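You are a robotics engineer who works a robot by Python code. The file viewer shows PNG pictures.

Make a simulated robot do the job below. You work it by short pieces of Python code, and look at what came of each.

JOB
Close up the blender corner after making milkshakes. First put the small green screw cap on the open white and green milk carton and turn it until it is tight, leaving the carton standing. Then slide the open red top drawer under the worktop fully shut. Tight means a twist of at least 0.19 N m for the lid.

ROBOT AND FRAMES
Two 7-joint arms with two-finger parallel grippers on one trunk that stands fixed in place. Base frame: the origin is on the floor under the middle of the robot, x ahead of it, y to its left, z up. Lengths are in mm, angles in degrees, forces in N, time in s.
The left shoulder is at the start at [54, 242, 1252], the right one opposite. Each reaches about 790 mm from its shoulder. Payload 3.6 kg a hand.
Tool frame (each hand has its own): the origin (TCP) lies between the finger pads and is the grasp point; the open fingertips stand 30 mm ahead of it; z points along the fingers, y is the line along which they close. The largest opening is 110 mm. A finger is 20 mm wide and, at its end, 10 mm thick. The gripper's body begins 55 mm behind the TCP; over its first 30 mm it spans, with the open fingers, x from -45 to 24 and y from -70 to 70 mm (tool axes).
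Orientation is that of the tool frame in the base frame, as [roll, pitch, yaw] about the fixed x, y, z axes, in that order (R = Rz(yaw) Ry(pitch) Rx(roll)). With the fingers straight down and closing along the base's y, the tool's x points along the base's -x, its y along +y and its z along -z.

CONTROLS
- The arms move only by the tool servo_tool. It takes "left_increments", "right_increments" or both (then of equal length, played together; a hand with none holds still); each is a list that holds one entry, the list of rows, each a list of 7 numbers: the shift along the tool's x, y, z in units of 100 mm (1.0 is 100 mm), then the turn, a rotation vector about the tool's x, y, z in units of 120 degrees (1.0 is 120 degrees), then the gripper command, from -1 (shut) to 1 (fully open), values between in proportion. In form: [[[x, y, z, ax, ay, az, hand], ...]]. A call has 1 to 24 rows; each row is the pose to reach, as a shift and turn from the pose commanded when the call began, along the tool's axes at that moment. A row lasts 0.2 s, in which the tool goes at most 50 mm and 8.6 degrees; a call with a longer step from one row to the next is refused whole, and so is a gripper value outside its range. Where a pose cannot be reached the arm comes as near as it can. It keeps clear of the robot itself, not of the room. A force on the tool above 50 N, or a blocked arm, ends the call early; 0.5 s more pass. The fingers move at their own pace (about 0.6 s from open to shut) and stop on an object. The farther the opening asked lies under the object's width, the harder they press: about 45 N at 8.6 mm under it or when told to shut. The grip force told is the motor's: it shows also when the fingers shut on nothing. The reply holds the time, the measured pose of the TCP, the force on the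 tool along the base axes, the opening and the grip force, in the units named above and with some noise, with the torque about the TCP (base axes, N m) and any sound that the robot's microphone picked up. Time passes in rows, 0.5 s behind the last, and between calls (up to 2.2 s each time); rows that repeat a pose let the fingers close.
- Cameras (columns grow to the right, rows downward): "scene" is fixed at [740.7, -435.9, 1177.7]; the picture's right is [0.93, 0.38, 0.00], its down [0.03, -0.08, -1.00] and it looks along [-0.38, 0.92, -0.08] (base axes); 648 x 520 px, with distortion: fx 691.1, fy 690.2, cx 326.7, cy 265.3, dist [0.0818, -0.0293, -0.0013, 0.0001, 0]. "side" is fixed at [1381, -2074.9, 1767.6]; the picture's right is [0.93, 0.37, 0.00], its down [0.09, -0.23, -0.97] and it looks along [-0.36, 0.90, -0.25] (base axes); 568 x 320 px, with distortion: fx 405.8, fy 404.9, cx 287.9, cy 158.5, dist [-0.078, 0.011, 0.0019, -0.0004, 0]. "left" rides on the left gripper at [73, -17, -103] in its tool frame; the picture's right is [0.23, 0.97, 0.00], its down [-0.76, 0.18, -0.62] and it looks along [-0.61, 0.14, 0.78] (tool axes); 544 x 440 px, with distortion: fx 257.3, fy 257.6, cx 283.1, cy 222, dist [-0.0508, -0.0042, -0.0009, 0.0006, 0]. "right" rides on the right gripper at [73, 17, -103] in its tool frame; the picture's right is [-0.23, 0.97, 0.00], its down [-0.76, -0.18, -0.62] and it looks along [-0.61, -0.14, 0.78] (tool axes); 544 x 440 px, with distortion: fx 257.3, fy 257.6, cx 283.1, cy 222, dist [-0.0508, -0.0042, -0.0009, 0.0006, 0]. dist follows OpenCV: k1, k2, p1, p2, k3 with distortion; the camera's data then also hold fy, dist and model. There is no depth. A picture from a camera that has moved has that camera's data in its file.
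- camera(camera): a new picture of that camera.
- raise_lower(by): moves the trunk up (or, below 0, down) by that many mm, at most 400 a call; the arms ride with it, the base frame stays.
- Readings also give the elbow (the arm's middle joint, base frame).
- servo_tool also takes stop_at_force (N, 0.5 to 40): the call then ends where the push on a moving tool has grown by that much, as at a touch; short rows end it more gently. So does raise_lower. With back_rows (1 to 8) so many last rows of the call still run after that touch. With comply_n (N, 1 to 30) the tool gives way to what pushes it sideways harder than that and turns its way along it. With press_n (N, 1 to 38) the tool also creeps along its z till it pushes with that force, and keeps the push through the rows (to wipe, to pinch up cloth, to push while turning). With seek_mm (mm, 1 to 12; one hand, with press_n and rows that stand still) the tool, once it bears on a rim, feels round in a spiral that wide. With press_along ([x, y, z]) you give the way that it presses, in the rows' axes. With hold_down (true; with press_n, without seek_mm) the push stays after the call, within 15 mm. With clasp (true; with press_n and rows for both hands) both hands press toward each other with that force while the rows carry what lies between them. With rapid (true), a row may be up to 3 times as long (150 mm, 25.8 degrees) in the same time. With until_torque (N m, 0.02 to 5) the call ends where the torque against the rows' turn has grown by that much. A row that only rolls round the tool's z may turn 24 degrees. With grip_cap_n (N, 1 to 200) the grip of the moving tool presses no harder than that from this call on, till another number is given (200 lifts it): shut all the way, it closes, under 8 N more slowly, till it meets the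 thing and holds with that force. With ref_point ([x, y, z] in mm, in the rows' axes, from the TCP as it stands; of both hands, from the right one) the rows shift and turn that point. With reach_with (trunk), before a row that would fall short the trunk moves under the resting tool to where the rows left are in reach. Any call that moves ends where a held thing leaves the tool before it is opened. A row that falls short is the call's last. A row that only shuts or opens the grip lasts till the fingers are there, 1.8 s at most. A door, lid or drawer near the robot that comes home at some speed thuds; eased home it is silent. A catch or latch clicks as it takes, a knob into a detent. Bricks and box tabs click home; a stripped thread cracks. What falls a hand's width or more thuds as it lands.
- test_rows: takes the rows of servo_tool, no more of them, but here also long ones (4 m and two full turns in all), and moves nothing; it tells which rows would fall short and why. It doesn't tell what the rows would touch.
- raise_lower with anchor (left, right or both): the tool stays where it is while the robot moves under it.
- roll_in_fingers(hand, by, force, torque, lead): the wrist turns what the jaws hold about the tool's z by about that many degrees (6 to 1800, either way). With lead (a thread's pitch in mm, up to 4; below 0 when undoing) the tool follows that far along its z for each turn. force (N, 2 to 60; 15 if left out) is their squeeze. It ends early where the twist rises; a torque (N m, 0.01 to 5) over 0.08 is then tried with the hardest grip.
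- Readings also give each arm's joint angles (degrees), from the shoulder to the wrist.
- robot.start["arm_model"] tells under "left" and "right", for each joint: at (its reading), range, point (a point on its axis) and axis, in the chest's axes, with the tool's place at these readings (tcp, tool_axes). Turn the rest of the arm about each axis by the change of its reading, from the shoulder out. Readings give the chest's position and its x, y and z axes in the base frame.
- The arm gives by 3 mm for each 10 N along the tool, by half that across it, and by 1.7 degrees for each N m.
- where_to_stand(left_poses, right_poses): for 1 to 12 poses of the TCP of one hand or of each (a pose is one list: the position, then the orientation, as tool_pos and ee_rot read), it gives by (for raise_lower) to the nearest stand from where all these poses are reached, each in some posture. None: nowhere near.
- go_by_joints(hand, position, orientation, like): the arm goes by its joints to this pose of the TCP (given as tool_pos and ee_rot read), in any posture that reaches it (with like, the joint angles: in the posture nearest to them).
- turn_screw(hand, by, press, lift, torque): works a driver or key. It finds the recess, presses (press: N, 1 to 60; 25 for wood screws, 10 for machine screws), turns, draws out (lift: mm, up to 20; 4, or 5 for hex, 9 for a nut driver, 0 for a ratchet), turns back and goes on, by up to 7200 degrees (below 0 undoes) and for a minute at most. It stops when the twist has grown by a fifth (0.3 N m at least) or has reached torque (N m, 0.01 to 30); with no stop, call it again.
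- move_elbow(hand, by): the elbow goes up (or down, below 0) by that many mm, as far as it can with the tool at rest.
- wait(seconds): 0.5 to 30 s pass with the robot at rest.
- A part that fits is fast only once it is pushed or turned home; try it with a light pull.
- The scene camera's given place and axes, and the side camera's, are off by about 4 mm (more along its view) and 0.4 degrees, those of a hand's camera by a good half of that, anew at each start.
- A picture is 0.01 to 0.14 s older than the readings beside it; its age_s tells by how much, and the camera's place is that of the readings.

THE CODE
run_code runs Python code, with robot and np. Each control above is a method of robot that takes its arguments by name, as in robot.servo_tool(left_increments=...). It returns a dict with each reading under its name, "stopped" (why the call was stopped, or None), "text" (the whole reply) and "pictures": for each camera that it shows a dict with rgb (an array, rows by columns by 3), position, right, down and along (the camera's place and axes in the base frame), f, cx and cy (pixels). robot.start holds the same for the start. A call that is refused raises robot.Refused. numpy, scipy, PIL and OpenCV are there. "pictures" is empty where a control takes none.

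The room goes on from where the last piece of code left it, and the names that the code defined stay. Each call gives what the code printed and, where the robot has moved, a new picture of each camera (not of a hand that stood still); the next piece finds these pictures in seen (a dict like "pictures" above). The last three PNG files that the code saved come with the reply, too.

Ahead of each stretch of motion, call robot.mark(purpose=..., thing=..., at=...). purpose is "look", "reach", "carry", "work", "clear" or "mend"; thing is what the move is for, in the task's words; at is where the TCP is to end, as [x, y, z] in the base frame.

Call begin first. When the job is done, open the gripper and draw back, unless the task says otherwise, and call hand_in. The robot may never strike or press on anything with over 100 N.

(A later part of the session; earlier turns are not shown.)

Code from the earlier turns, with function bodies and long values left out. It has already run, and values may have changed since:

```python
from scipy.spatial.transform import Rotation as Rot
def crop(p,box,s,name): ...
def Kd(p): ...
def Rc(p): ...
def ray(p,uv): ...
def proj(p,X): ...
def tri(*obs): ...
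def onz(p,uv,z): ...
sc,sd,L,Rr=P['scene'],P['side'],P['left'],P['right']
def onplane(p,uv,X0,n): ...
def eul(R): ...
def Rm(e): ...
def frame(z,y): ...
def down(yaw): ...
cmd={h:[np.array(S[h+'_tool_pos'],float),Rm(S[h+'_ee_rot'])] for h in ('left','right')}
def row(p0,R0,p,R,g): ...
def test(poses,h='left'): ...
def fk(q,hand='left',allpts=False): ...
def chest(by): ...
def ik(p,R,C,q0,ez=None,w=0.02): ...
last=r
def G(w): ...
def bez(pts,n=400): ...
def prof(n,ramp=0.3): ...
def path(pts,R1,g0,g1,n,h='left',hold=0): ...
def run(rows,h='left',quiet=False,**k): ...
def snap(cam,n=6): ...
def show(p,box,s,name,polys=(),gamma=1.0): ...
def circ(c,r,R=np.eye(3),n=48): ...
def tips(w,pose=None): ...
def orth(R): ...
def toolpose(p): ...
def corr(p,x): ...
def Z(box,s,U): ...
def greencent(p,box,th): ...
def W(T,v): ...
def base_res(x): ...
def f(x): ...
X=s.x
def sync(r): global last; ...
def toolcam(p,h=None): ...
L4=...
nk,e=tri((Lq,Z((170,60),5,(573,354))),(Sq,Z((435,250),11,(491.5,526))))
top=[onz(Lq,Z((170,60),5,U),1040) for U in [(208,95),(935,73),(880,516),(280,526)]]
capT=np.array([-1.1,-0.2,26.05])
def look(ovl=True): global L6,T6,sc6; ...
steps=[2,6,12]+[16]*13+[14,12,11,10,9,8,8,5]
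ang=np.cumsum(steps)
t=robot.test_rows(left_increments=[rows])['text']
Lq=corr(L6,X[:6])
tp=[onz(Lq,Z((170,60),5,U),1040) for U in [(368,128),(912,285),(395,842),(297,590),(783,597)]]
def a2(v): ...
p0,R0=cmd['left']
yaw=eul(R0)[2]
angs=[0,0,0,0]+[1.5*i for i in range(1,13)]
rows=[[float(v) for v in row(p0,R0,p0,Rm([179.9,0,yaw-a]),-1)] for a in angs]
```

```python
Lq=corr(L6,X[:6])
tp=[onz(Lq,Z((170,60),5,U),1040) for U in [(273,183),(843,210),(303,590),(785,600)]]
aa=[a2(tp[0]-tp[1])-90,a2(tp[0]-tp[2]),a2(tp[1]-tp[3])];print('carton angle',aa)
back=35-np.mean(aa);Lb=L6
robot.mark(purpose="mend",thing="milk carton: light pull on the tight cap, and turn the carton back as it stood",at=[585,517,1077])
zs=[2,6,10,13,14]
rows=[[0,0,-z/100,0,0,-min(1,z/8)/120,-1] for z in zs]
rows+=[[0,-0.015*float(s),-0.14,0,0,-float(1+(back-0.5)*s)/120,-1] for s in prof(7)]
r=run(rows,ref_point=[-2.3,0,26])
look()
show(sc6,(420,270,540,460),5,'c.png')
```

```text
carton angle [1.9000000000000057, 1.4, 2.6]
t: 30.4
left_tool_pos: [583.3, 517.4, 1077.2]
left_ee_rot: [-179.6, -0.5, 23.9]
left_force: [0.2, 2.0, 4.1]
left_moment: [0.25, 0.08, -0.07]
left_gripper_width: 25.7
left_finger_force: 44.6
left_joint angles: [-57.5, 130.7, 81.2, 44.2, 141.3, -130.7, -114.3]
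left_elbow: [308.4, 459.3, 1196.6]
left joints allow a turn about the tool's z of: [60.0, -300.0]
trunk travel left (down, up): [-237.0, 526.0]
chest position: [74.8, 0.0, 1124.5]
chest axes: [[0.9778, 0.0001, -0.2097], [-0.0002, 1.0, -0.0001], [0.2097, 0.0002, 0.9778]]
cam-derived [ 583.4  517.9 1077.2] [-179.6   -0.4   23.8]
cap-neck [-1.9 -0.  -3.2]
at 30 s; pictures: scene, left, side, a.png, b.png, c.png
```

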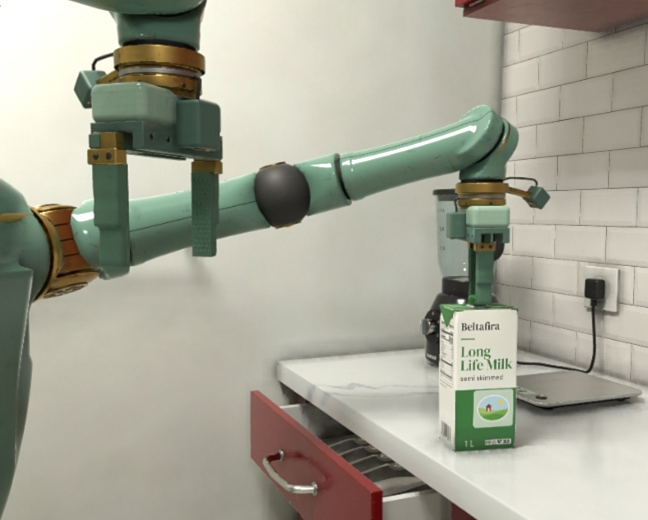

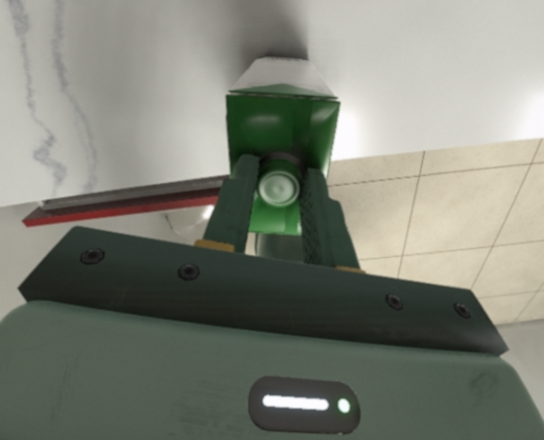

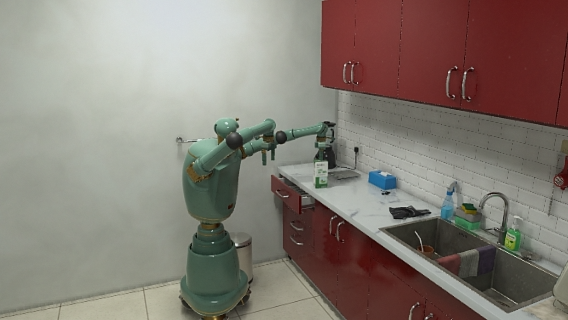

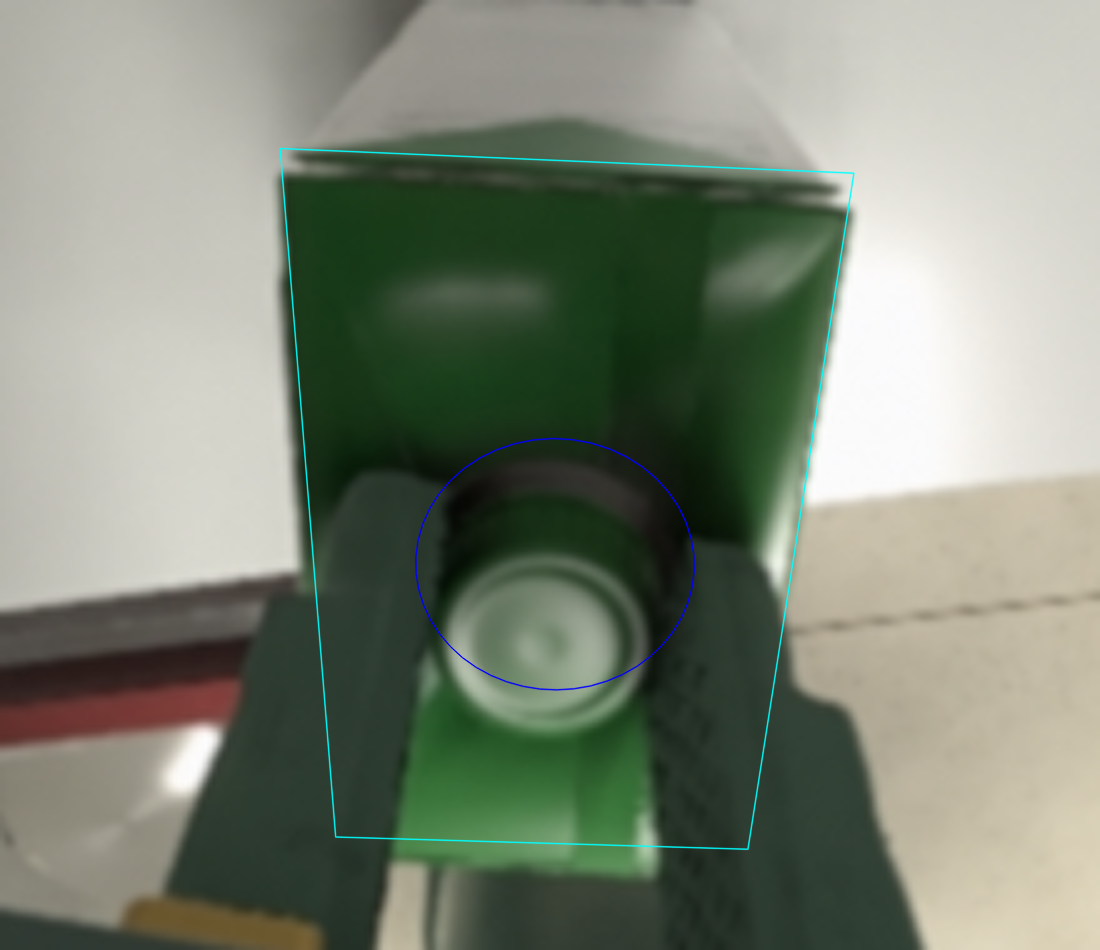

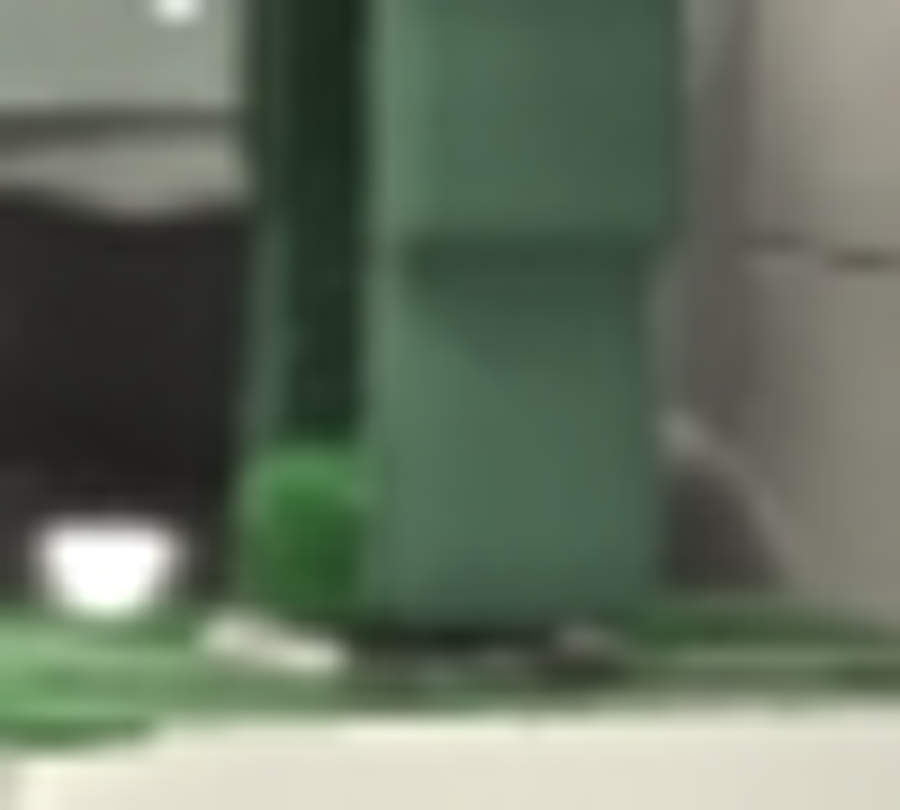

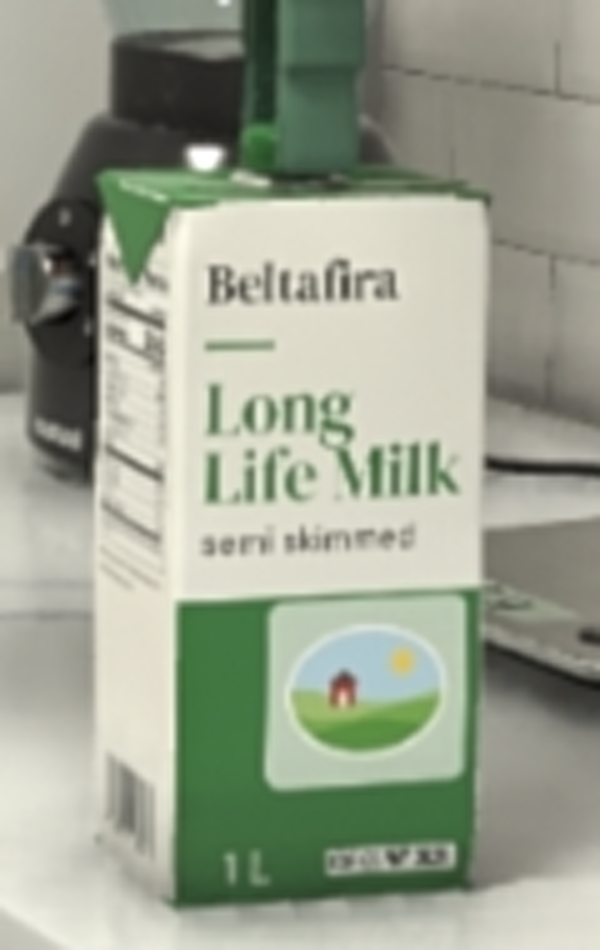

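```python
n=np.array([1,1,0])/2**.5;a_=np.array([-1,1,0])/2**.5;up=np.array([0,0,1.])
def na(p): p=np.array(p);return np.array([p@n,p@a_,p[2]]).round(1)
def NA(d,s,z): return d*n+s*a_+z*up
Sq=corr(sc,X[6:12]);Lq0=corr(L,X[:6]);Lq4=corr(L4,X[:6])
for nm,o in (('front far',((Sq,Z((230,340),4,(84,204))),(Lq0,Z((200,0),3,(978,95))))),('front near',((Sq,Z((230,340),4,(567,608))),(Lq0,Z((200,0),3,(220,510))))),
  ('post far',((Sq,Z((230,340),4,(205,461))),(Lq0,Z((200,0),3,(637,234))))),('post near',((Sq,Z((230,340),4,(338,596))),(Lq0,Z((200,0),3,(427,352))))),
  ('bottom far',((Sq,Z((230,340),4,(84,468))),(Lq0,Z((200,0),3,(848,83)))))):
    p,e=tri(*o);print(nm,na(p),e)
print('bar',na(onz(Lq0,Z((200,0),3,(520,238)),739)))
print('edge',[na(onz(Lq4,uv,850)) for uv in ((354,10),(358,100),(361,250))],na(onz(Sq,Z((230,340),4,(192,85)),850)))
print('edge bottom',na(onplane(Sq,Z((230,340),4,(700,517)),NA(688,0,0),n)))
print('door corner',na(onplane(Sq,Z((230,340),4,(886,680)),NA(0,-50,0),a_)), na(onplane(sd,Z((250,110),7,(457,650)),NA(0,-50,0),a_)),na(onplane(sd,Z((250,110),7,(341,650)),NA(0,-50,0),a_)))
print('rail',na(onplane(Sq,(181,224),NA(0,546,0),a_)),na(onplane(Sq,(10,226),NA(0,485,0),a_)))
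C=(np.array(last['chest position']),np.array(last['chest axes']).T)
def pushR(pitch):
    z=np.cos(np.radians(pitch))*n-np.sin(np.radians(pitch))*up;return frame(z,-a_)
for s in (225,160,100):
  for pitch in (35,45):
    Rp=pushR(pitch);tip=Rp@np.array([10,0,30.])
    pre=NA(585,s,765)-tip;end=NA(720,s,765)-tip
    p0,R0=cmd['left']
    rows=path([p0+[-10,-5,90],[400,440,1130],pre-70*n+120*up,pre],Rp,-1,-1,20)
    rows+=[[float(v) for v in row(p0,R0,pre+(end-pre)*k/3,Rp,-1)] for k in (1,2,3)]
    print(s,pitch,robot.test_rows(left_increments=[rows])['text'])
    q=np.array(last['left_joint angles'])
    for i,w in enumerate(rows):
        q,e,el=ik(p0+R0@np.array(w[:3])*100,R0@Rot.from_rotvec(np.array(w[3:6])*120,degrees=True).as_matrix(),C,q)
        if i in (9,14,19,22): print('   ',q,e,el,na(el))
```

```text
front far [614.2 497.7 804.4] [0.9, 0.9]
front near [614.7 -45.2 804.1] [2.5, 2.5]
post far [613.6 307.5 735.2] [0.6, 0.6]
post near [611.6 143.4 737. ] [0.7, 0.7]
bottom far [615.  498.8 667.3] [0.3, 0.3]
bar [571.4 233.  739. ]
edge [array([688.9, -98.7, 850. ]), array([6.889e+02, 2.000e-01, 8.500e+02]), array([690.8, 284. , 850. ])] [688.9 544.8 850. ]
edge bottom [688.   -7.2 811.6]
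door corner [737.  -50.  763.2] [743.4 -50.  745.1] [614.7 -50.  764.5]
rail [ 487.6  546.  1142.8] [ 185.9  485.  1140.9]
225 35 left hand would fall short: row 12, 13, 14, 15, 16, 17, 18, 19, 20, 21 (row 12: joint 4 at its end (1 is at the shoulder); short by 37.0 mm and 4.0 degrees; another posture of the arm reaches the last pose; with reach_with the robot looks for a place from which the rows are in reach)
    [ -40.5   71.1   75.8  137.6  117.  -127.7  -77.1] 0.0 [  39.  546. 1070.] [ 413.7  358.5 1070. ]
    [ -27.1    9.    59.8  144.    61.6  -90.8 -140.6] 16.68 [-87. 315. 876.] [161.2 284.3 876. ]
    [ -23.3   -6.4   53.5  129.    38.5  -53.2 -165.5] 0.0 [-73. 230. 856.] [111.  214.3 856. ]
    [  -5.8   12.8   52.1  108.4   36.9  -59.4 -162. ] 0.0 [ 19. 333. 831.] [248.9 222.  831. ]
225 45 left hand would fall short: row 12, 13, 14, 15, 16, 17, 18, 19 (row 12: joint 4 at its end (1 is at the shoulder); short by 10.0 mm and 1.0 degrees; another posture of the arm reaches the last pose; with reach_with the robot looks for a place from which the rows are in reach)
    [ -39.7   73.4   75.8  133.7  124.4 -131.5  -75. ] 0.0 [  50.  549. 1077.] [ 423.6  352.8 1077. ]
    [ -25.6   17.2   60.5  144.    73.3 -109.8 -125.7] 10.46 [-72. 358. 882.] [202.2 304.1 882. ]
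    [-2.220e+01 -1.000e-01  5.450e+01  1.310e+02  4.510e+01 -7.330e+01
 -1.543e+02] 0.0 [-68. 265. 853.] [139.3 235.5 853. ]
    [  -5.3   19.4   50.9  108.1   44.1  -76.4 -152.3] 0.0 [ 26. 367. 842.] [277.9 241.1 842. ]
160 35 left hand would fall short: row 11, 12, 13, 14, 15, 16, 17, 18, 19, 20, 21 (row 11: joint 4 at its end (1 is at the shoulder); short by 4.0 mm and 0.0 degrees; another posture of the arm reaches the last pose; with reach_with the robot looks for a place from which the rows are in reach)
    [ -43.1   77.3   75.1  137.3  115.6 -124.7  -72.4] 0.0 [  64.  552. 1091.] [ 435.6  345.1 1091. ]
    [ -32.4   23.3   44.8  144.    51.   -88.4 -119.8] 33.38 [-87. 384. 908.] [210. 333. 908.]
    [ -32.7    8.    31.6  133.2   10.2  -55.9 -125.3] 0.0 [-104.  300.  885.] [138.6 285.7 885. ]
    [ -14.9   26.3   32.2  112.    21.   -59.5 -126.1] 0.0 [ -8. 394. 867.] [272.9 284.3 867. ]
160 45 left hand would fall short: row 12, 13, 14, 15, 16, 17, 18, 19, 20 (row 12: joint 4 at its end (1 is at the shoulder); short by 12.0 mm and 1.0 degrees; another posture of the arm reaches the last pose; with reach_with the robot looks for a place from which the rows are in reach)
    [ -42.1   79.3   75.1  133.4  122.7 -127.6  -71.5] 0.0 [  74.  553. 1097.] [ 443.4  338.7 1097. ]
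    [ -30.    32.2   47.2  144.    69.1 -108.1 -105.7] 24.68 [-61. 426. 920.] [258.1 344.4 920. ]
    [ -32.6   16.7   33.5  135.2   27.3  -73.3 -119.5] 0.0 [-96. 346. 894.] [176.8 312.5 894. ]
    [ -14.5   33.9   32.2  111.8   36.8  -73.4 -122.2] 0.0 [  4. 428. 886.] [305.5 299.8 886. ]
100 35 left hand would fall short: row 12, 13, 14, 15, 16, 17, 18, 19, 20, 21 (row 12: joint 4 at its end (1 is at the shoulder); short by 34.0 mm and 4.0 degrees; another posture of the arm reaches the last pose; with reach_with the robot looks for a place from which the rows are in reach)
    [ -45.3   83.1   74.7  136.6  114.5 -122.3  -68.2] 0.0 [  90.  555. 1109.] [ 456.1  328.8 1109. ]
    [ -32.    50.6   24.7  144.    45.2 -101.1  -80.2] 37.53 [-18. 490. 967.] [333.8 359.2 967. ]
    [-35.3  45.7   5.5 134.3   2.  -83.2 -68.6] 0.0 [-45. 467. 953.] [298.4 362.  953. ]
    [-18.6  58.3   5.1 113.   15.1 -70.3 -75.3] 0.0 [ 36. 508. 967.] [384.7 333.8 967. ]
100 45 left hand would fall short: row 12, 13, 14, 15, 16, 17, 18, 19, 20 (row 12: joint 4 at its end (1 is at the shoulder); short by 10.0 mm and 1.0 degrees; another posture of the arm reaches the last pose; with reach_with the robot looks for a place from which the rows are in reach)
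    [ -43.9   84.7   74.5  132.7  121.3 -124.5  -68.4] 0.0 [  97.  555. 1114.] [ 461.   323.9 1114. ]
    [ -30.    53.8   31.7  144.    66.9 -110.5  -78. ] 27.57 [ -3. 502. 976.] [352.8 357.1 976. ]
    [-33.8  44.3  13.5 136.4  21.7 -86.6 -79. ] 0.0 [-43. 464. 948.] [297.7 358.5 948. ]
    [-16.3  57.3  11.1 112.7  33.9 -74.6 -87.9] 0.0 [ 41. 507. 963.] [387.5 329.5 963. ]
at 30 s; pictures: scene, side
```

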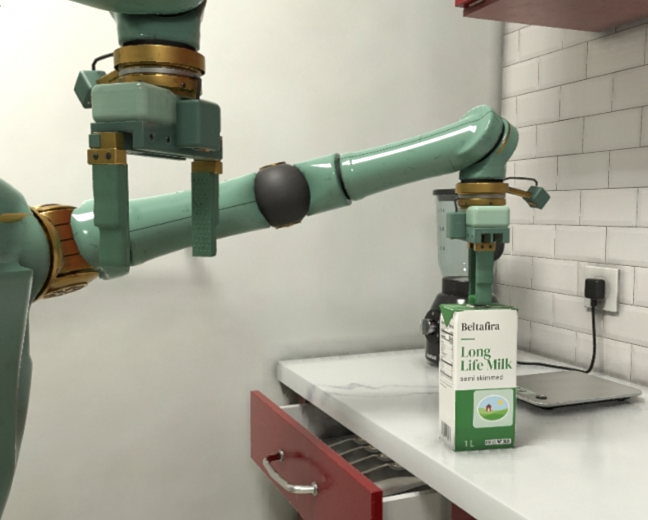

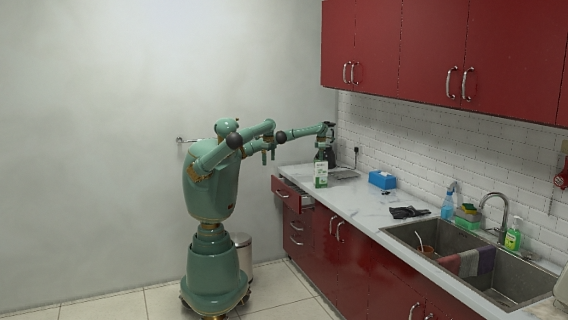

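```python
obs=[(Rr,Z((400,0),5,(330,423))),(Lq0,Z((200,0),3,(284,562))),(Sq,Z((230,340),4,(886,680)))]
A=np.zeros((2,2));b=np.zeros(2)
for p,uv in obs:
    o,v=ray(p,uv);v=v[:2]/np.linalg.norm(v[:2]);M=np.eye(2)-np.outer(v,v);A+=M;b+=M@o[:2]
    print(na(onplane(p,uv,NA(0,-48,0),a_)))
print('door edge',na([*np.linalg.solve(A,b),0]))
from scipy.interpolate import CubicSpline,PchipInterpolator
tipT=np.array([10,0,30.])
def oriented(pitch,yaw): return Rot.from_euler('z',yaw-45,degrees=True).as_matrix()@pushR(pitch)
def plan(p0,R0,N=22,g0=G(50)):
    t0=na(p0+R0@tipT);yaw0=eul(R0)[2]
    c=bez([t0,t0+[-60,25,35],[600,150,1050],[570,240,900],[585,225,772]])
    d=np.r_[0,np.cumsum(np.linalg.norm(np.diff(c,axis=0),axis=1))]
    rows=[];info=[]
    for s in prof(N,0.25):
        t=np.array([np.interp(s*d[-1],d,c[:,i]) for i in range(3)])
        R=oriented(90-65*s**2,yaw0+(45-yaw0)*s);p=NA(*t)-R@tipT
        g=g0+(-1-g0)*np.clip((s-0.25)/0.5,0,1)
        rows.append([float(v) for v in row(p0,R0,p,R,g)]);info.append((t.round(0),p,R))
    return rows,info
p0,R0=cmd['left']
rows,info=plan(p0+[0,0,40],R0,20)
poses=[(p0+[0,0,40],R0)]+[(p,R) for t,p,R in info]+[(info[-1][1]+n*k,info[-1][2]) for k in (55,110,165)]
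print(test(poses))
q=np.array(last['left_joint angles'])
for p,R in poses:
    q,e,el=ik(p,R,C,q);print(na(p+R@tipT),q,e,na(el))
```

```text
[747.7 -47.9 659.8]
[722.5 -48.  722. ]
[738.3 -48.  762.2]
door edge [734.1 -53.3   0. ]
left hand would fall short: row 16 (row 16: joint 4 at its end (1 is at the shoulder); short by 32.0 mm and 6.0 degrees; another posture of the arm reaches the last pose; with reach_with the robot looks for a place from which the rows are in reach)
[ 788.3  -49.9 1087.3] [ -54.1  136.2   80.8   33.9  145.5 -138.2 -114.5] 0.01 [ 535.3   82.7 1215. ]
[ 784.1  -48.  1089.5] [ -53.5  135.2   80.4   35.8  147.1 -139.2 -112.5] 0.0 [ 535.3   88.4 1216. ]
[ 772.1  -40.5 1093.5] [ -51.1  130.7   78.8   44.8  149.4 -139.8 -106.9] 0.0 [ 534.6  114.6 1218. ]
[ 754.2  -26.1 1095. ] [ -47.7  124.6   76.8   56.3  151.3 -140.  -100.3] 0.0 [ 532.5  149.2 1216. ]
[ 733.5   -6.  1091.9] [ -44.1  117.7   75.2   68.2  152.1 -140.1  -94.1] 0.0 [ 526.1  188.1 1209. ]
[ 712.5   17.2 1084.3] [ -40.9  110.4   74.3   79.5  151.7 -140.4  -88.5] 0.0 [ 516.2  224.9 1196. ]
[ 692.9   40.8 1073.4] [ -38.4  103.1   74.1   89.7  150.6 -141.2  -83.7] 0.0 [ 504.9  257.4 1177. ]
[ 674.8   64.2 1059.8] [ -36.8   95.7   74.7   99.1  148.9 -142.1  -79.8] 0.0 [ 490.   286.4 1154. ]
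[ 658.2   87.3 1043.9] [ -36.1   88.2   75.6  107.7  146.1 -142.7  -77.4] 0.0 [ 470.9  312.5 1128. ]
[ 642.8  109.6 1025.8] [ -35.3   80.4   76.1  115.7  142.  -142.4  -76.8] 0.0 [ 449.   334.5 1099. ]
[ 629.   131.1 1005.6] [ -33.5   72.    75.3  123.2  136.2 -141.6  -78.1] 0.0 [ 421.4  352.1 1067. ]
[616.6 151.4 983.3] [ -30.4   62.6   73.2  129.9  129.  -141.2  -81. ] 0.0 [ 389.6  361.3 1027. ]
[605.8 170.2 959. ] [ -25.4   51.6   70.3  135.8  120.2 -141.5  -86.4] 0.01 [353.6 357.8 978. ]
[596.8 187.1 932.7] [ -18.2   38.1   67.7  140.3  109.1 -142.3  -96.3] 0.01 [313.2 330.2 918. ]
[589.8 201.7 904.4] [  -9.8   22.2   67.7  143.1   93.3 -138.2 -115.4] 0.01 [271.5 271.5 858. ]
[584.9 213.5 874.5] [  -6.1    7.6   69.9  143.5   74.7 -120.7 -140.6] 0.02 [224.9 213.5 827. ]
[582.3 221.7 843.5] [  -5.    -4.6   71.7  141.1   62.   -99.  -162.3] 0.01 [180.3 164.8 819. ]
[582.  225.7 814.7] [ -13.7   -9.8   65.7  136.6   52.5  -72.1 -172. ] 0.02 [130.1 173.9 835. ]
[583.1 226.4 791.7] [ -23.2   -9.2   56.3  131.5   41.9  -49.1 -172. ] 0.01 [101.1 204.4 857. ]
[584.4 225.5 777. ] [ -25.8   -9.    51.9  127.6   35.   -37.  -172. ] 0.01 [ 94.  211.4 864. ]
[585. 225. 772.] [ -26.2   -9.    50.6  126.1   32.6  -33.1 -172. ] 0.0 [ 91.9 212.1 865. ]
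[640. 225. 772.] [ -18.2   -1.4   51.8  119.7   32.   -38.4 -169.4] 0.0 [147.8 215.7 842. ]
[695. 225. 772.] [ -11.     6.1   51.7  111.5   31.6  -41.1 -168.2] 0.0 [202.9 217.1 830. ]
[750. 225. 772.] [  -4.    13.5   50.5  101.7   31.1  -41.5 -168.3] 0.0 [258.1 217.1 829. ]
at 30 s; pictures: scene, side
```

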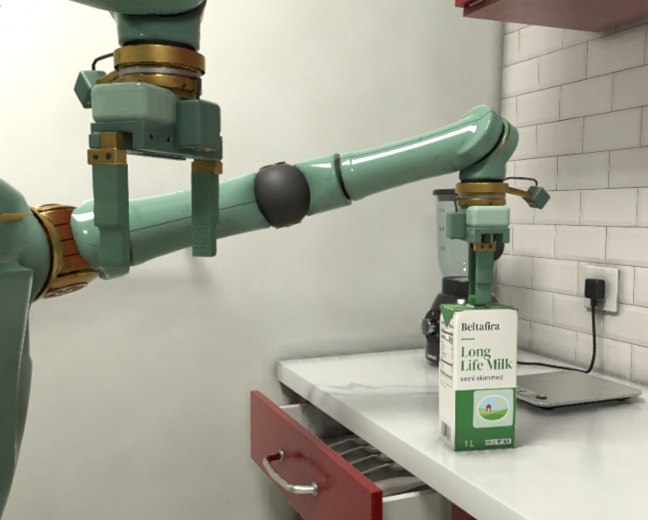

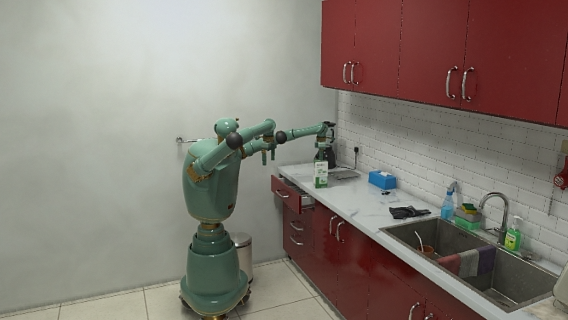

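```python
def plan(p0,R0,N=22,g0=G(50),pe=28,ex=2.2,ctrl=None):
    t0=na(p0+R0@tipT);yaw0=eul(R0)[2]
    c=bez([t0,t0+[-25,15,45]]+ctrl)
    d=np.r_[0,np.cumsum(np.linalg.norm(np.diff(c,axis=0),axis=1))]
    info=[]
    for s in prof(N,0.28):
        t=np.array([np.interp(s*d[-1],d,c[:,i]) for i in range(3)])
        R=oriented(90-(90-pe)*s**ex,yaw0+(45-yaw0)*s);p=NA(*t)-R@tipT
        info.append((p,R,float(g0+(-1-g0)*np.clip((s-0.25)/0.5,0,1))))
    return info
def boxpts(lo,hi,k=6): return np.array(np.meshgrid(*[np.linspace(l,h,k) for l,h in zip(lo,hi)])).reshape(3,-1).T
def handpts(w): return np.r_[boxpts([-10,-w/2-12,-55],[10,w/2+12,30],10),boxpts([-45,-70,-110],[24,70,-55]),boxpts([50,-40,-130],[100,5,-85]),boxpts([-45,-45,-230],[45,45,-110])]
OB={'top':([689,-900,811],[1300,546,850]),'front':([614,-45,667],[634,498,804]),'handle':([565,135,728],[614,315,745]),'carton':([727,-85,850],[831,-8,1043])}
def clear(p,R,w):
    Wp=p+handpts(w)@R.T;Q=np.c_[Wp@n,Wp@a_,Wp[:,2]]
    return {k:int(np.linalg.norm(np.maximum(0,np.maximum(np.array(lo)-Q,Q-np.array(hi))),axis=1).min()) for k,(lo,hi) in OB.items()}
CT=[[700,230,1010],[565,265,890],[588,228,770]]
info=plan(p0+[0,0,25],R0,20,ctrl=CT)
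poses=[(p0+[0,0,25],R0,G(50))]+info+[(info[-1][0]+n*k,info[-1][1],-1) for k in (50,100,150)]
print(test([x[:2] for x in poses]))
q=np.array(last['left_joint angles'])
for p,R,g in poses:
    q,e,el=ik(p,R,C,q);print(na(p+R@tipT).round(),q.round(),e,na(el).round(),clear(p,R,(g+1)*55))
```

```text
every row is in reach
[ 788.  -50. 1072.] [ -55.  134.   81.   38.  144. -135. -114.] 0.0 [ 538.   93. 1207.] {'top': 221, 'front': 296, 'handle': 395, 'carton': 28}
[ 786.  -48. 1076.] [ -55.  134.   81.   38.  145. -136. -114.] 0.0 [ 538.   94. 1209.] {'top': 225, 'front': 298, 'handle': 396, 'carton': 32}
[ 779.  -38. 1081.] [ -53.  131.   80.   43.  147. -138. -110.] 0.0 [ 537.  113. 1211.] {'top': 230, 'front': 300, 'handle': 394, 'carton': 37}
[ 770.  -18. 1081.] [ -51.  125.   79.   52.  148. -138. -106.] 0.0 [ 535.  144. 1209.] {'top': 231, 'front': 296, 'handle': 384, 'carton': 38}
[ 759.    6. 1076.] [ -48.  119.   78.   61.  148. -138. -102.] 0.0 [ 531.  178. 1201.] {'top': 226, 'front': 287, 'handle': 369, 'carton': 33}
[ 747.   34. 1067.] [ -47.  112.   77.   70.  147. -138.  -99.] 0.0 [ 523.  214. 1189.] {'top': 216, 'front': 275, 'handle': 350, 'carton': 25}
[ 733.   62. 1056.] [ -45.  104.   78.   79.  145. -138.  -96.] 0.0 [ 511.  248. 1172.] {'top': 204, 'front': 260, 'handle': 330, 'carton': 36}
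[ 720.   89. 1042.] [ -44.   97.   78.   87.  142. -138.  -94.] 0.0 [ 496.  279. 1153.] {'top': 189, 'front': 242, 'handle': 309, 'carton': 66}
[ 706.  115. 1026.] [ -44.   90.   79.   95.  138. -136.  -94.] 0.0 [ 476.  308. 1131.] {'top': 173, 'front': 224, 'handle': 288, 'carton': 93}
[ 691.  139. 1009.] [ -43.   82.   79.  102.  134. -134.  -94.] 0.0 [ 452.  332. 1107.] {'top': 155, 'front': 203, 'handle': 265, 'carton': 107}
[676. 162. 990.] [ -41.   74.   78.  110.  128. -131.  -96.] 0.0 [ 424.  353. 1081.] {'top': 137, 'front': 182, 'handle': 243, 'carton': 127}
[660. 182. 969.] [ -39.   65.   76.  117.  120. -128.  -99.] 0.0 [ 392.  368. 1049.] {'top': 121, 'front': 159, 'handle': 219, 'carton': 153}
[645. 201. 946.] [ -35.   56.   74.  124.  112. -126. -103.] 0.0 [ 354.  374. 1011.] {'top': 105, 'front': 134, 'handle': 194, 'carton': 180}
[629. 216. 922.] [ -31.   44.   71.  130.  102. -122. -110.] 0.01 [312. 366. 966.] {'top': 92, 'front': 108, 'handle': 167, 'carton': 206}
[614. 229. 895.] [ -26.   32.   69.  134.   89. -117. -120.] 0.01 [264. 341. 917.] {'top': 86, 'front': 81, 'handle': 138, 'carton': 229}
[601. 236. 865.] [ -23.   18.   67.  137.   74. -105. -136.] 0.01 [213. 300. 877.] {'top': 88, 'front': 56, 'handle': 107, 'carton': 248}
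[591. 239. 836.] [ -20.    5.   65.  137.   61.  -89. -152.] 0.01 [166. 253. 854.] {'top': 97, 'front': 38, 'handle': 76, 'carton': 261}
[586. 237. 808.] [ -19.   -4.   63.  135.   52.  -72. -165.] 0.01 [133. 212. 846.] {'top': 102, 'front': 27, 'handle': 47, 'carton': 267}
[586. 233. 787.] [ -21.   -8.   59.  131.   45.  -55. -172.] 0.01 [111. 202. 851.] {'top': 105, 'front': 27, 'handle': 25, 'carton': 268}
[587. 229. 774.] [ -24.   -8.   54.  128.   38.  -44. -172.] 0.01 [102. 209. 858.] {'top': 108, 'front': 26, 'handle': 11, 'carton': 267}
[588. 228. 770.] [ -24.   -8.   53.  127.   36.  -40. -172.] 0.0 [100. 209. 859.] {'top': 109, 'front': 26, 'handle': 7, 'carton': 267}
[638. 228. 770.] [ -17.   -1.   54.  121.   35.  -44. -170.] 0.0 [151. 214. 840.] {'top': 65, 'front': 0, 'handle': 13, 'carton': 230}
[688. 228. 770.] [ -11.    6.   53.  113.   35.  -47. -168.] 0.0 [202. 216. 830.] {'top': 36, 'front': 0, 'handle': 16, 'carton': 199}
[738. 228. 770.] [  -4.   12.   52.  104.   34.  -47. -168.] 0.0 [252. 216. 828.] {'top': 13, 'front': 0, 'handle': 25, 'carton': 177}
at 30 s; pictures: scene, side
```

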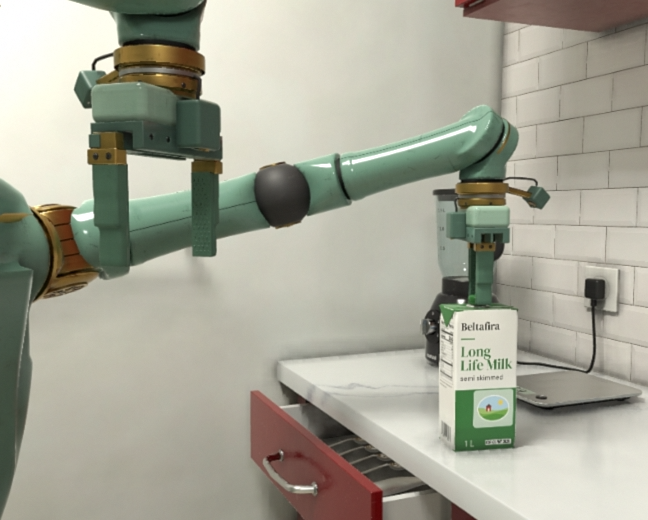

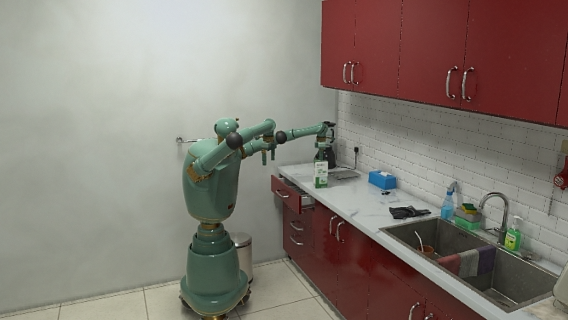

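```python
robot.mark(purpose="clear",thing="small green screw cap on the milk carton",at=[583,518,1112])
rows=[[0,0,-z/100,0,0,0,G(w)] for z,w in ((1.5,24),(2,40),(4,48),(14,48),(28,48),(36,48))]
r=run(rows)
look()
show(sc6,(420,270,540,460),5,'c.png')
```

```text
t: 31.9
left_tool_pos: [585.2, 517.9, 1113.5]
left_ee_rot: [179.7, 0.0, 24.0]
left_force: [0.5, 0.2, 0.5]
left_moment: [-0.03, 0.0, -0.01]
left_gripper_width: 47.8
left_finger_force: 0.1
left_joint angles: [-54.2, 135.7, 80.1, 34.3, 146.4, -137.7, -114.5]
left_elbow: [319.8, 439.9, 1212.4]
left joints allow a turn about the tool's z of: [70.0, -300.0]
trunk travel left (down, up): [-237.0, 526.0]
chest position: [74.9, -0.1, 1124.5]
chest axes: [[0.9777, 0.0, -0.2098], [0.0, 1.0, -0.0001], [0.2098, 0.0001, 0.9777]]
cam-derived [ 584.5  518.3 1112.7] [1.796e+02 1.000e-01 2.400e+01]
cap-neck [-0.9 -0.1 32.4]
at 32 s; pictures: scene, left, side, a.png, b.png, c.png
```

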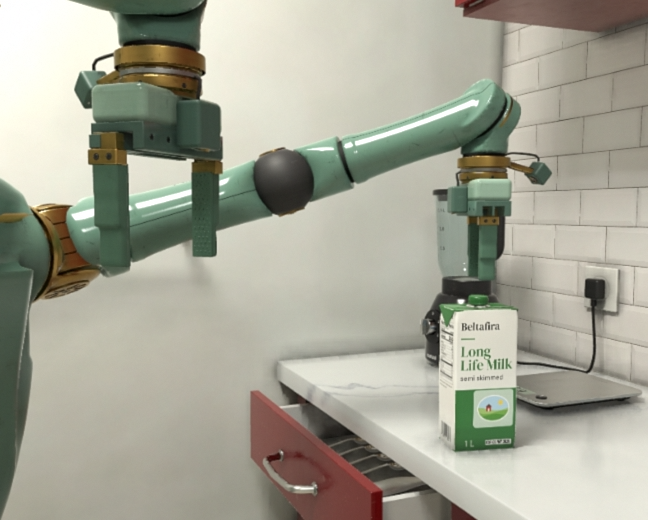

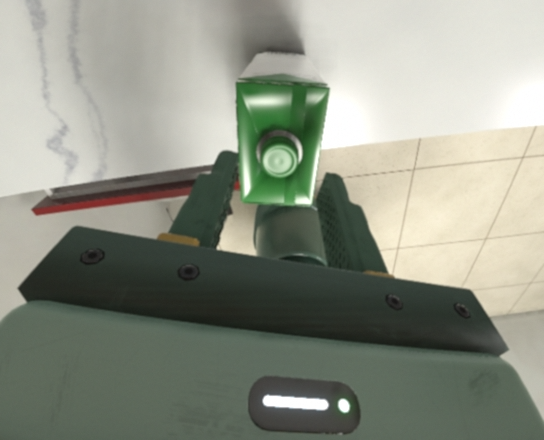

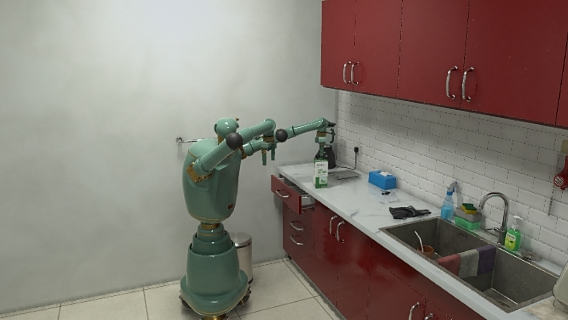

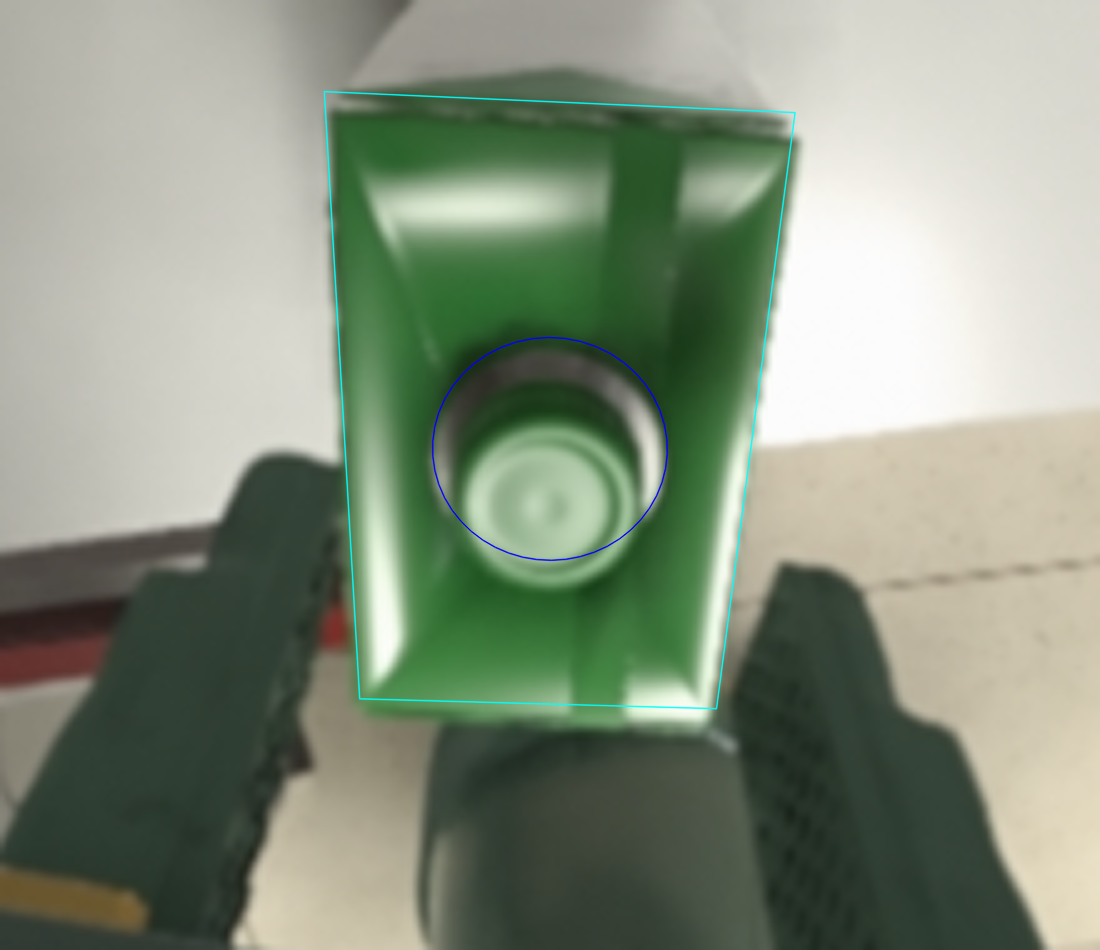

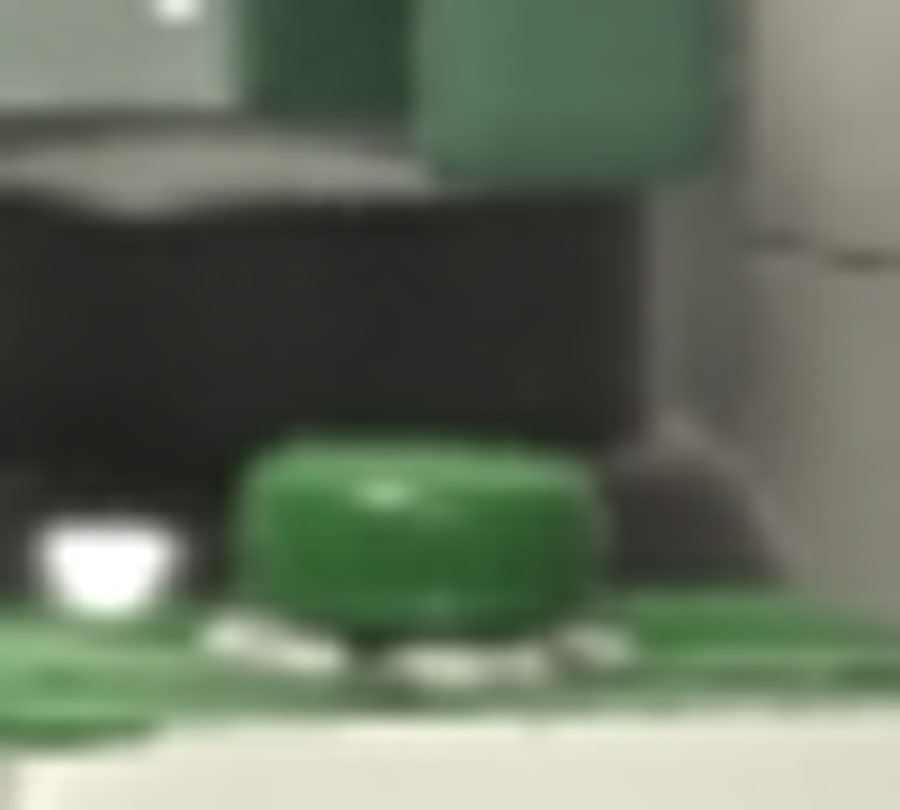

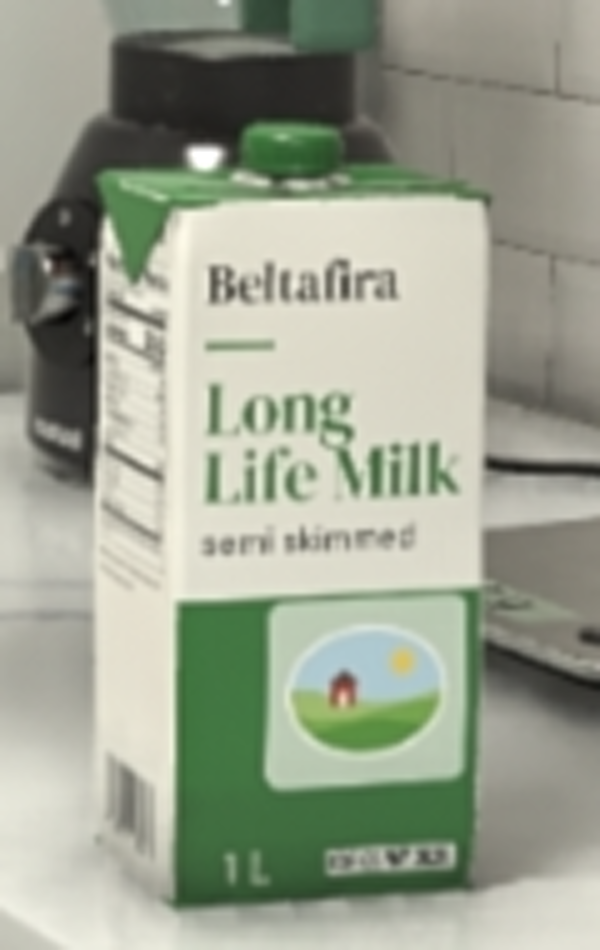

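```python
p0,R0=cmd['left']
info=plan(p0,R0,21,g0=G(48),pe=26,ctrl=[[700,230,1010],[562,265,890],[595,228,774]])
rows=[[float(v) for v in row(p0,R0,*x)] for x in info]
st=[(np.linalg.norm(b[0]-a[0]),np.degrees(Rot.from_matrix(a[1].T@b[1]).magnitude())) for a,b in zip([(p0,R0)]+info,info)]
print(np.max(st,0));cl=[clear(p,R,(g+1)*55) for p,R,g in info];mc={k:min(c[k] for c in cl) for k in OB};print(mc)
ext=[[float(v) for v in row(p0,R0,info[-1][0]+n*k,info[-1][1],-1)] for k in (50,100,150)]
t=robot.test_rows(left_increments=[rows+ext])['text'];print(t)
if 'every row' in t and min(mc.values())>=10:
    robot.mark(purpose="reach",thing="open red top drawer",at=[float(v) for v in info[-1][0]])
    r=run(rows)
    print('tip',na(W(cmd['left'],tipT)))
    sc7=snap('scene');show(sc7,(150,300,450,520),3.5,'a.png')
```

```text
[34.80009536  6.61067856]
{'top': 86, 'front': 19, 'handle': 11, 'carton': 34}
every row is in reach
t: 37.1
left_tool_pos: [237.9, 558.4, 778.2]
left_ee_rot: [179.8, -64.3, 45.3]
left_force: [0.7, -0.8, -0.3]
left_moment: [0.01, -0.02, -0.03]
left_gripper_width: 0.0
left_finger_force: 34.9
left_joint angles: [-31.6, -1.5, 45.5, 125.6, 19.8, -32.4, -152.7]
left_elbow: [-104.5, 253.8, 878.6]
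left joints allow a turn about the tool's z of: [130.0, -30.0]
trunk travel left (down, up): [-237.0, 526.0]
chest position: [74.3, 0.8, 1126.0]
chest axes: [[0.9781, 0.0, -0.2083], [0.0, 1.0, -0.0001], [0.2083, 0.0001, 0.9781]]
tip [595.5 225.9 773.9]
at 37 s; pictures: scene, left, side, a.png
```

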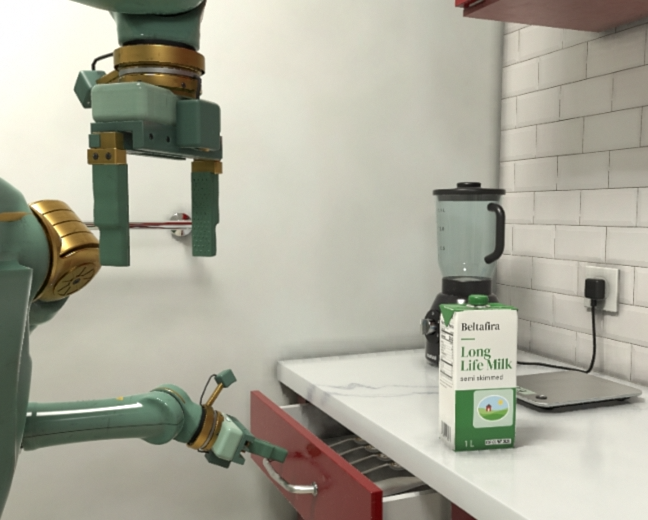

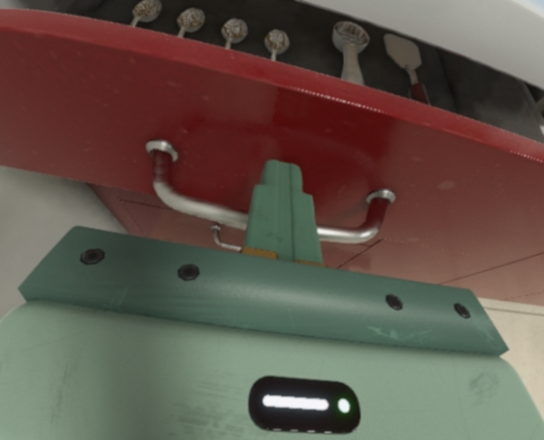

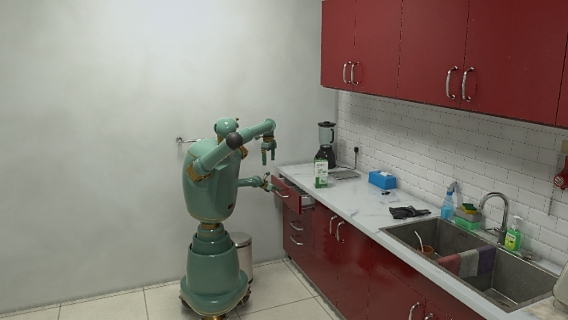

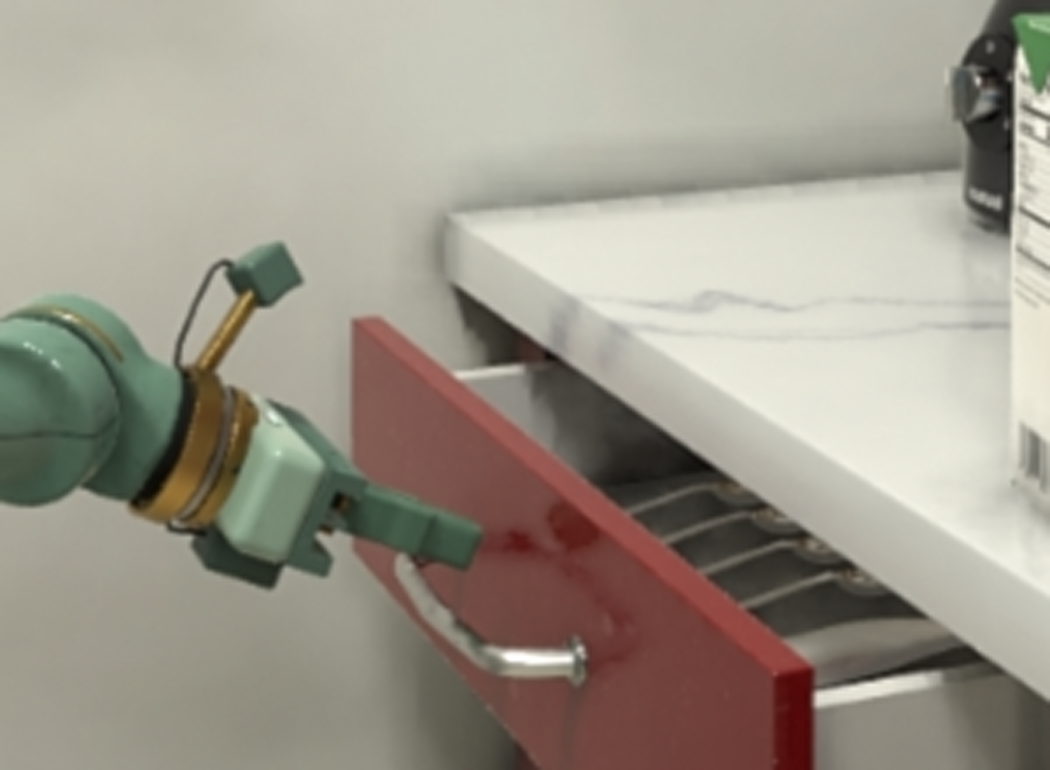

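```python
p0,R0=cmd['left']
robot.mark(purpose="work",thing="open red top drawer: slide it fully shut",at=[float(v) for v in p0+n*140])
ds=np.linspace(0,168,25)[1:]
rows=[[float(v) for v in row(p0,R0,p0+n*d-up*min(3,d/5),R0,-1)] for d in ds]
t=robot.test_rows(left_increments=[rows])['text'];print(t)
if 'every row' in t:
    r=run(rows,stop_at_force=22)
    print('tip',na(W(cmd['left'],tipT)))
    sc7=snap('scene');show(sc7,(200,320,500,520),3.5,'a.png',gamma=0.7)
    sd7=snap('side');show(sd7,(250,150,370,270),8,'b.png',gamma=0.7)
    L7=snap('left');show(L7,(0,0,544,330),2,'c.png',gamma=0.7)
```

```text
every row is in reach
t: 43.9
left_tool_pos: [336.5, 658.3, 773.7]
left_ee_rot: [-179.6, -63.8, 44.6]
left_force: [-6.2, -7.2, 0.3]
left_moment: [0.03, 0.01, 0.05]
left_gripper_width: 0.0
left_finger_force: 34.9
left_joint angles: [-16.4, 20.7, 42.5, 104.6, 20.6, -38.4, -144.8]
left_elbow: [-20.3, 370.4, 861.2]
left joints allow a turn about the tool's z of: [140.0, -360.0]
trunk travel left (down, up): [-238.0, 525.0]
chest position: [73.9, 0.4, 1125.8]
chest axes: [[0.9781, -0.0001, -0.208], [0.0002, 1.0, 0.0004], [0.208, -0.0005, 0.9781]]
heard: click
stopped in row 22 (left hand): the force on the tool changed by as much as was asked; the commanded pose now lies on the row's line, as far along as the tool got
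tip [734.1 226.9 769. ]
at 44 s; pictures: scene, left, side, a.png, b.png, c.png
```

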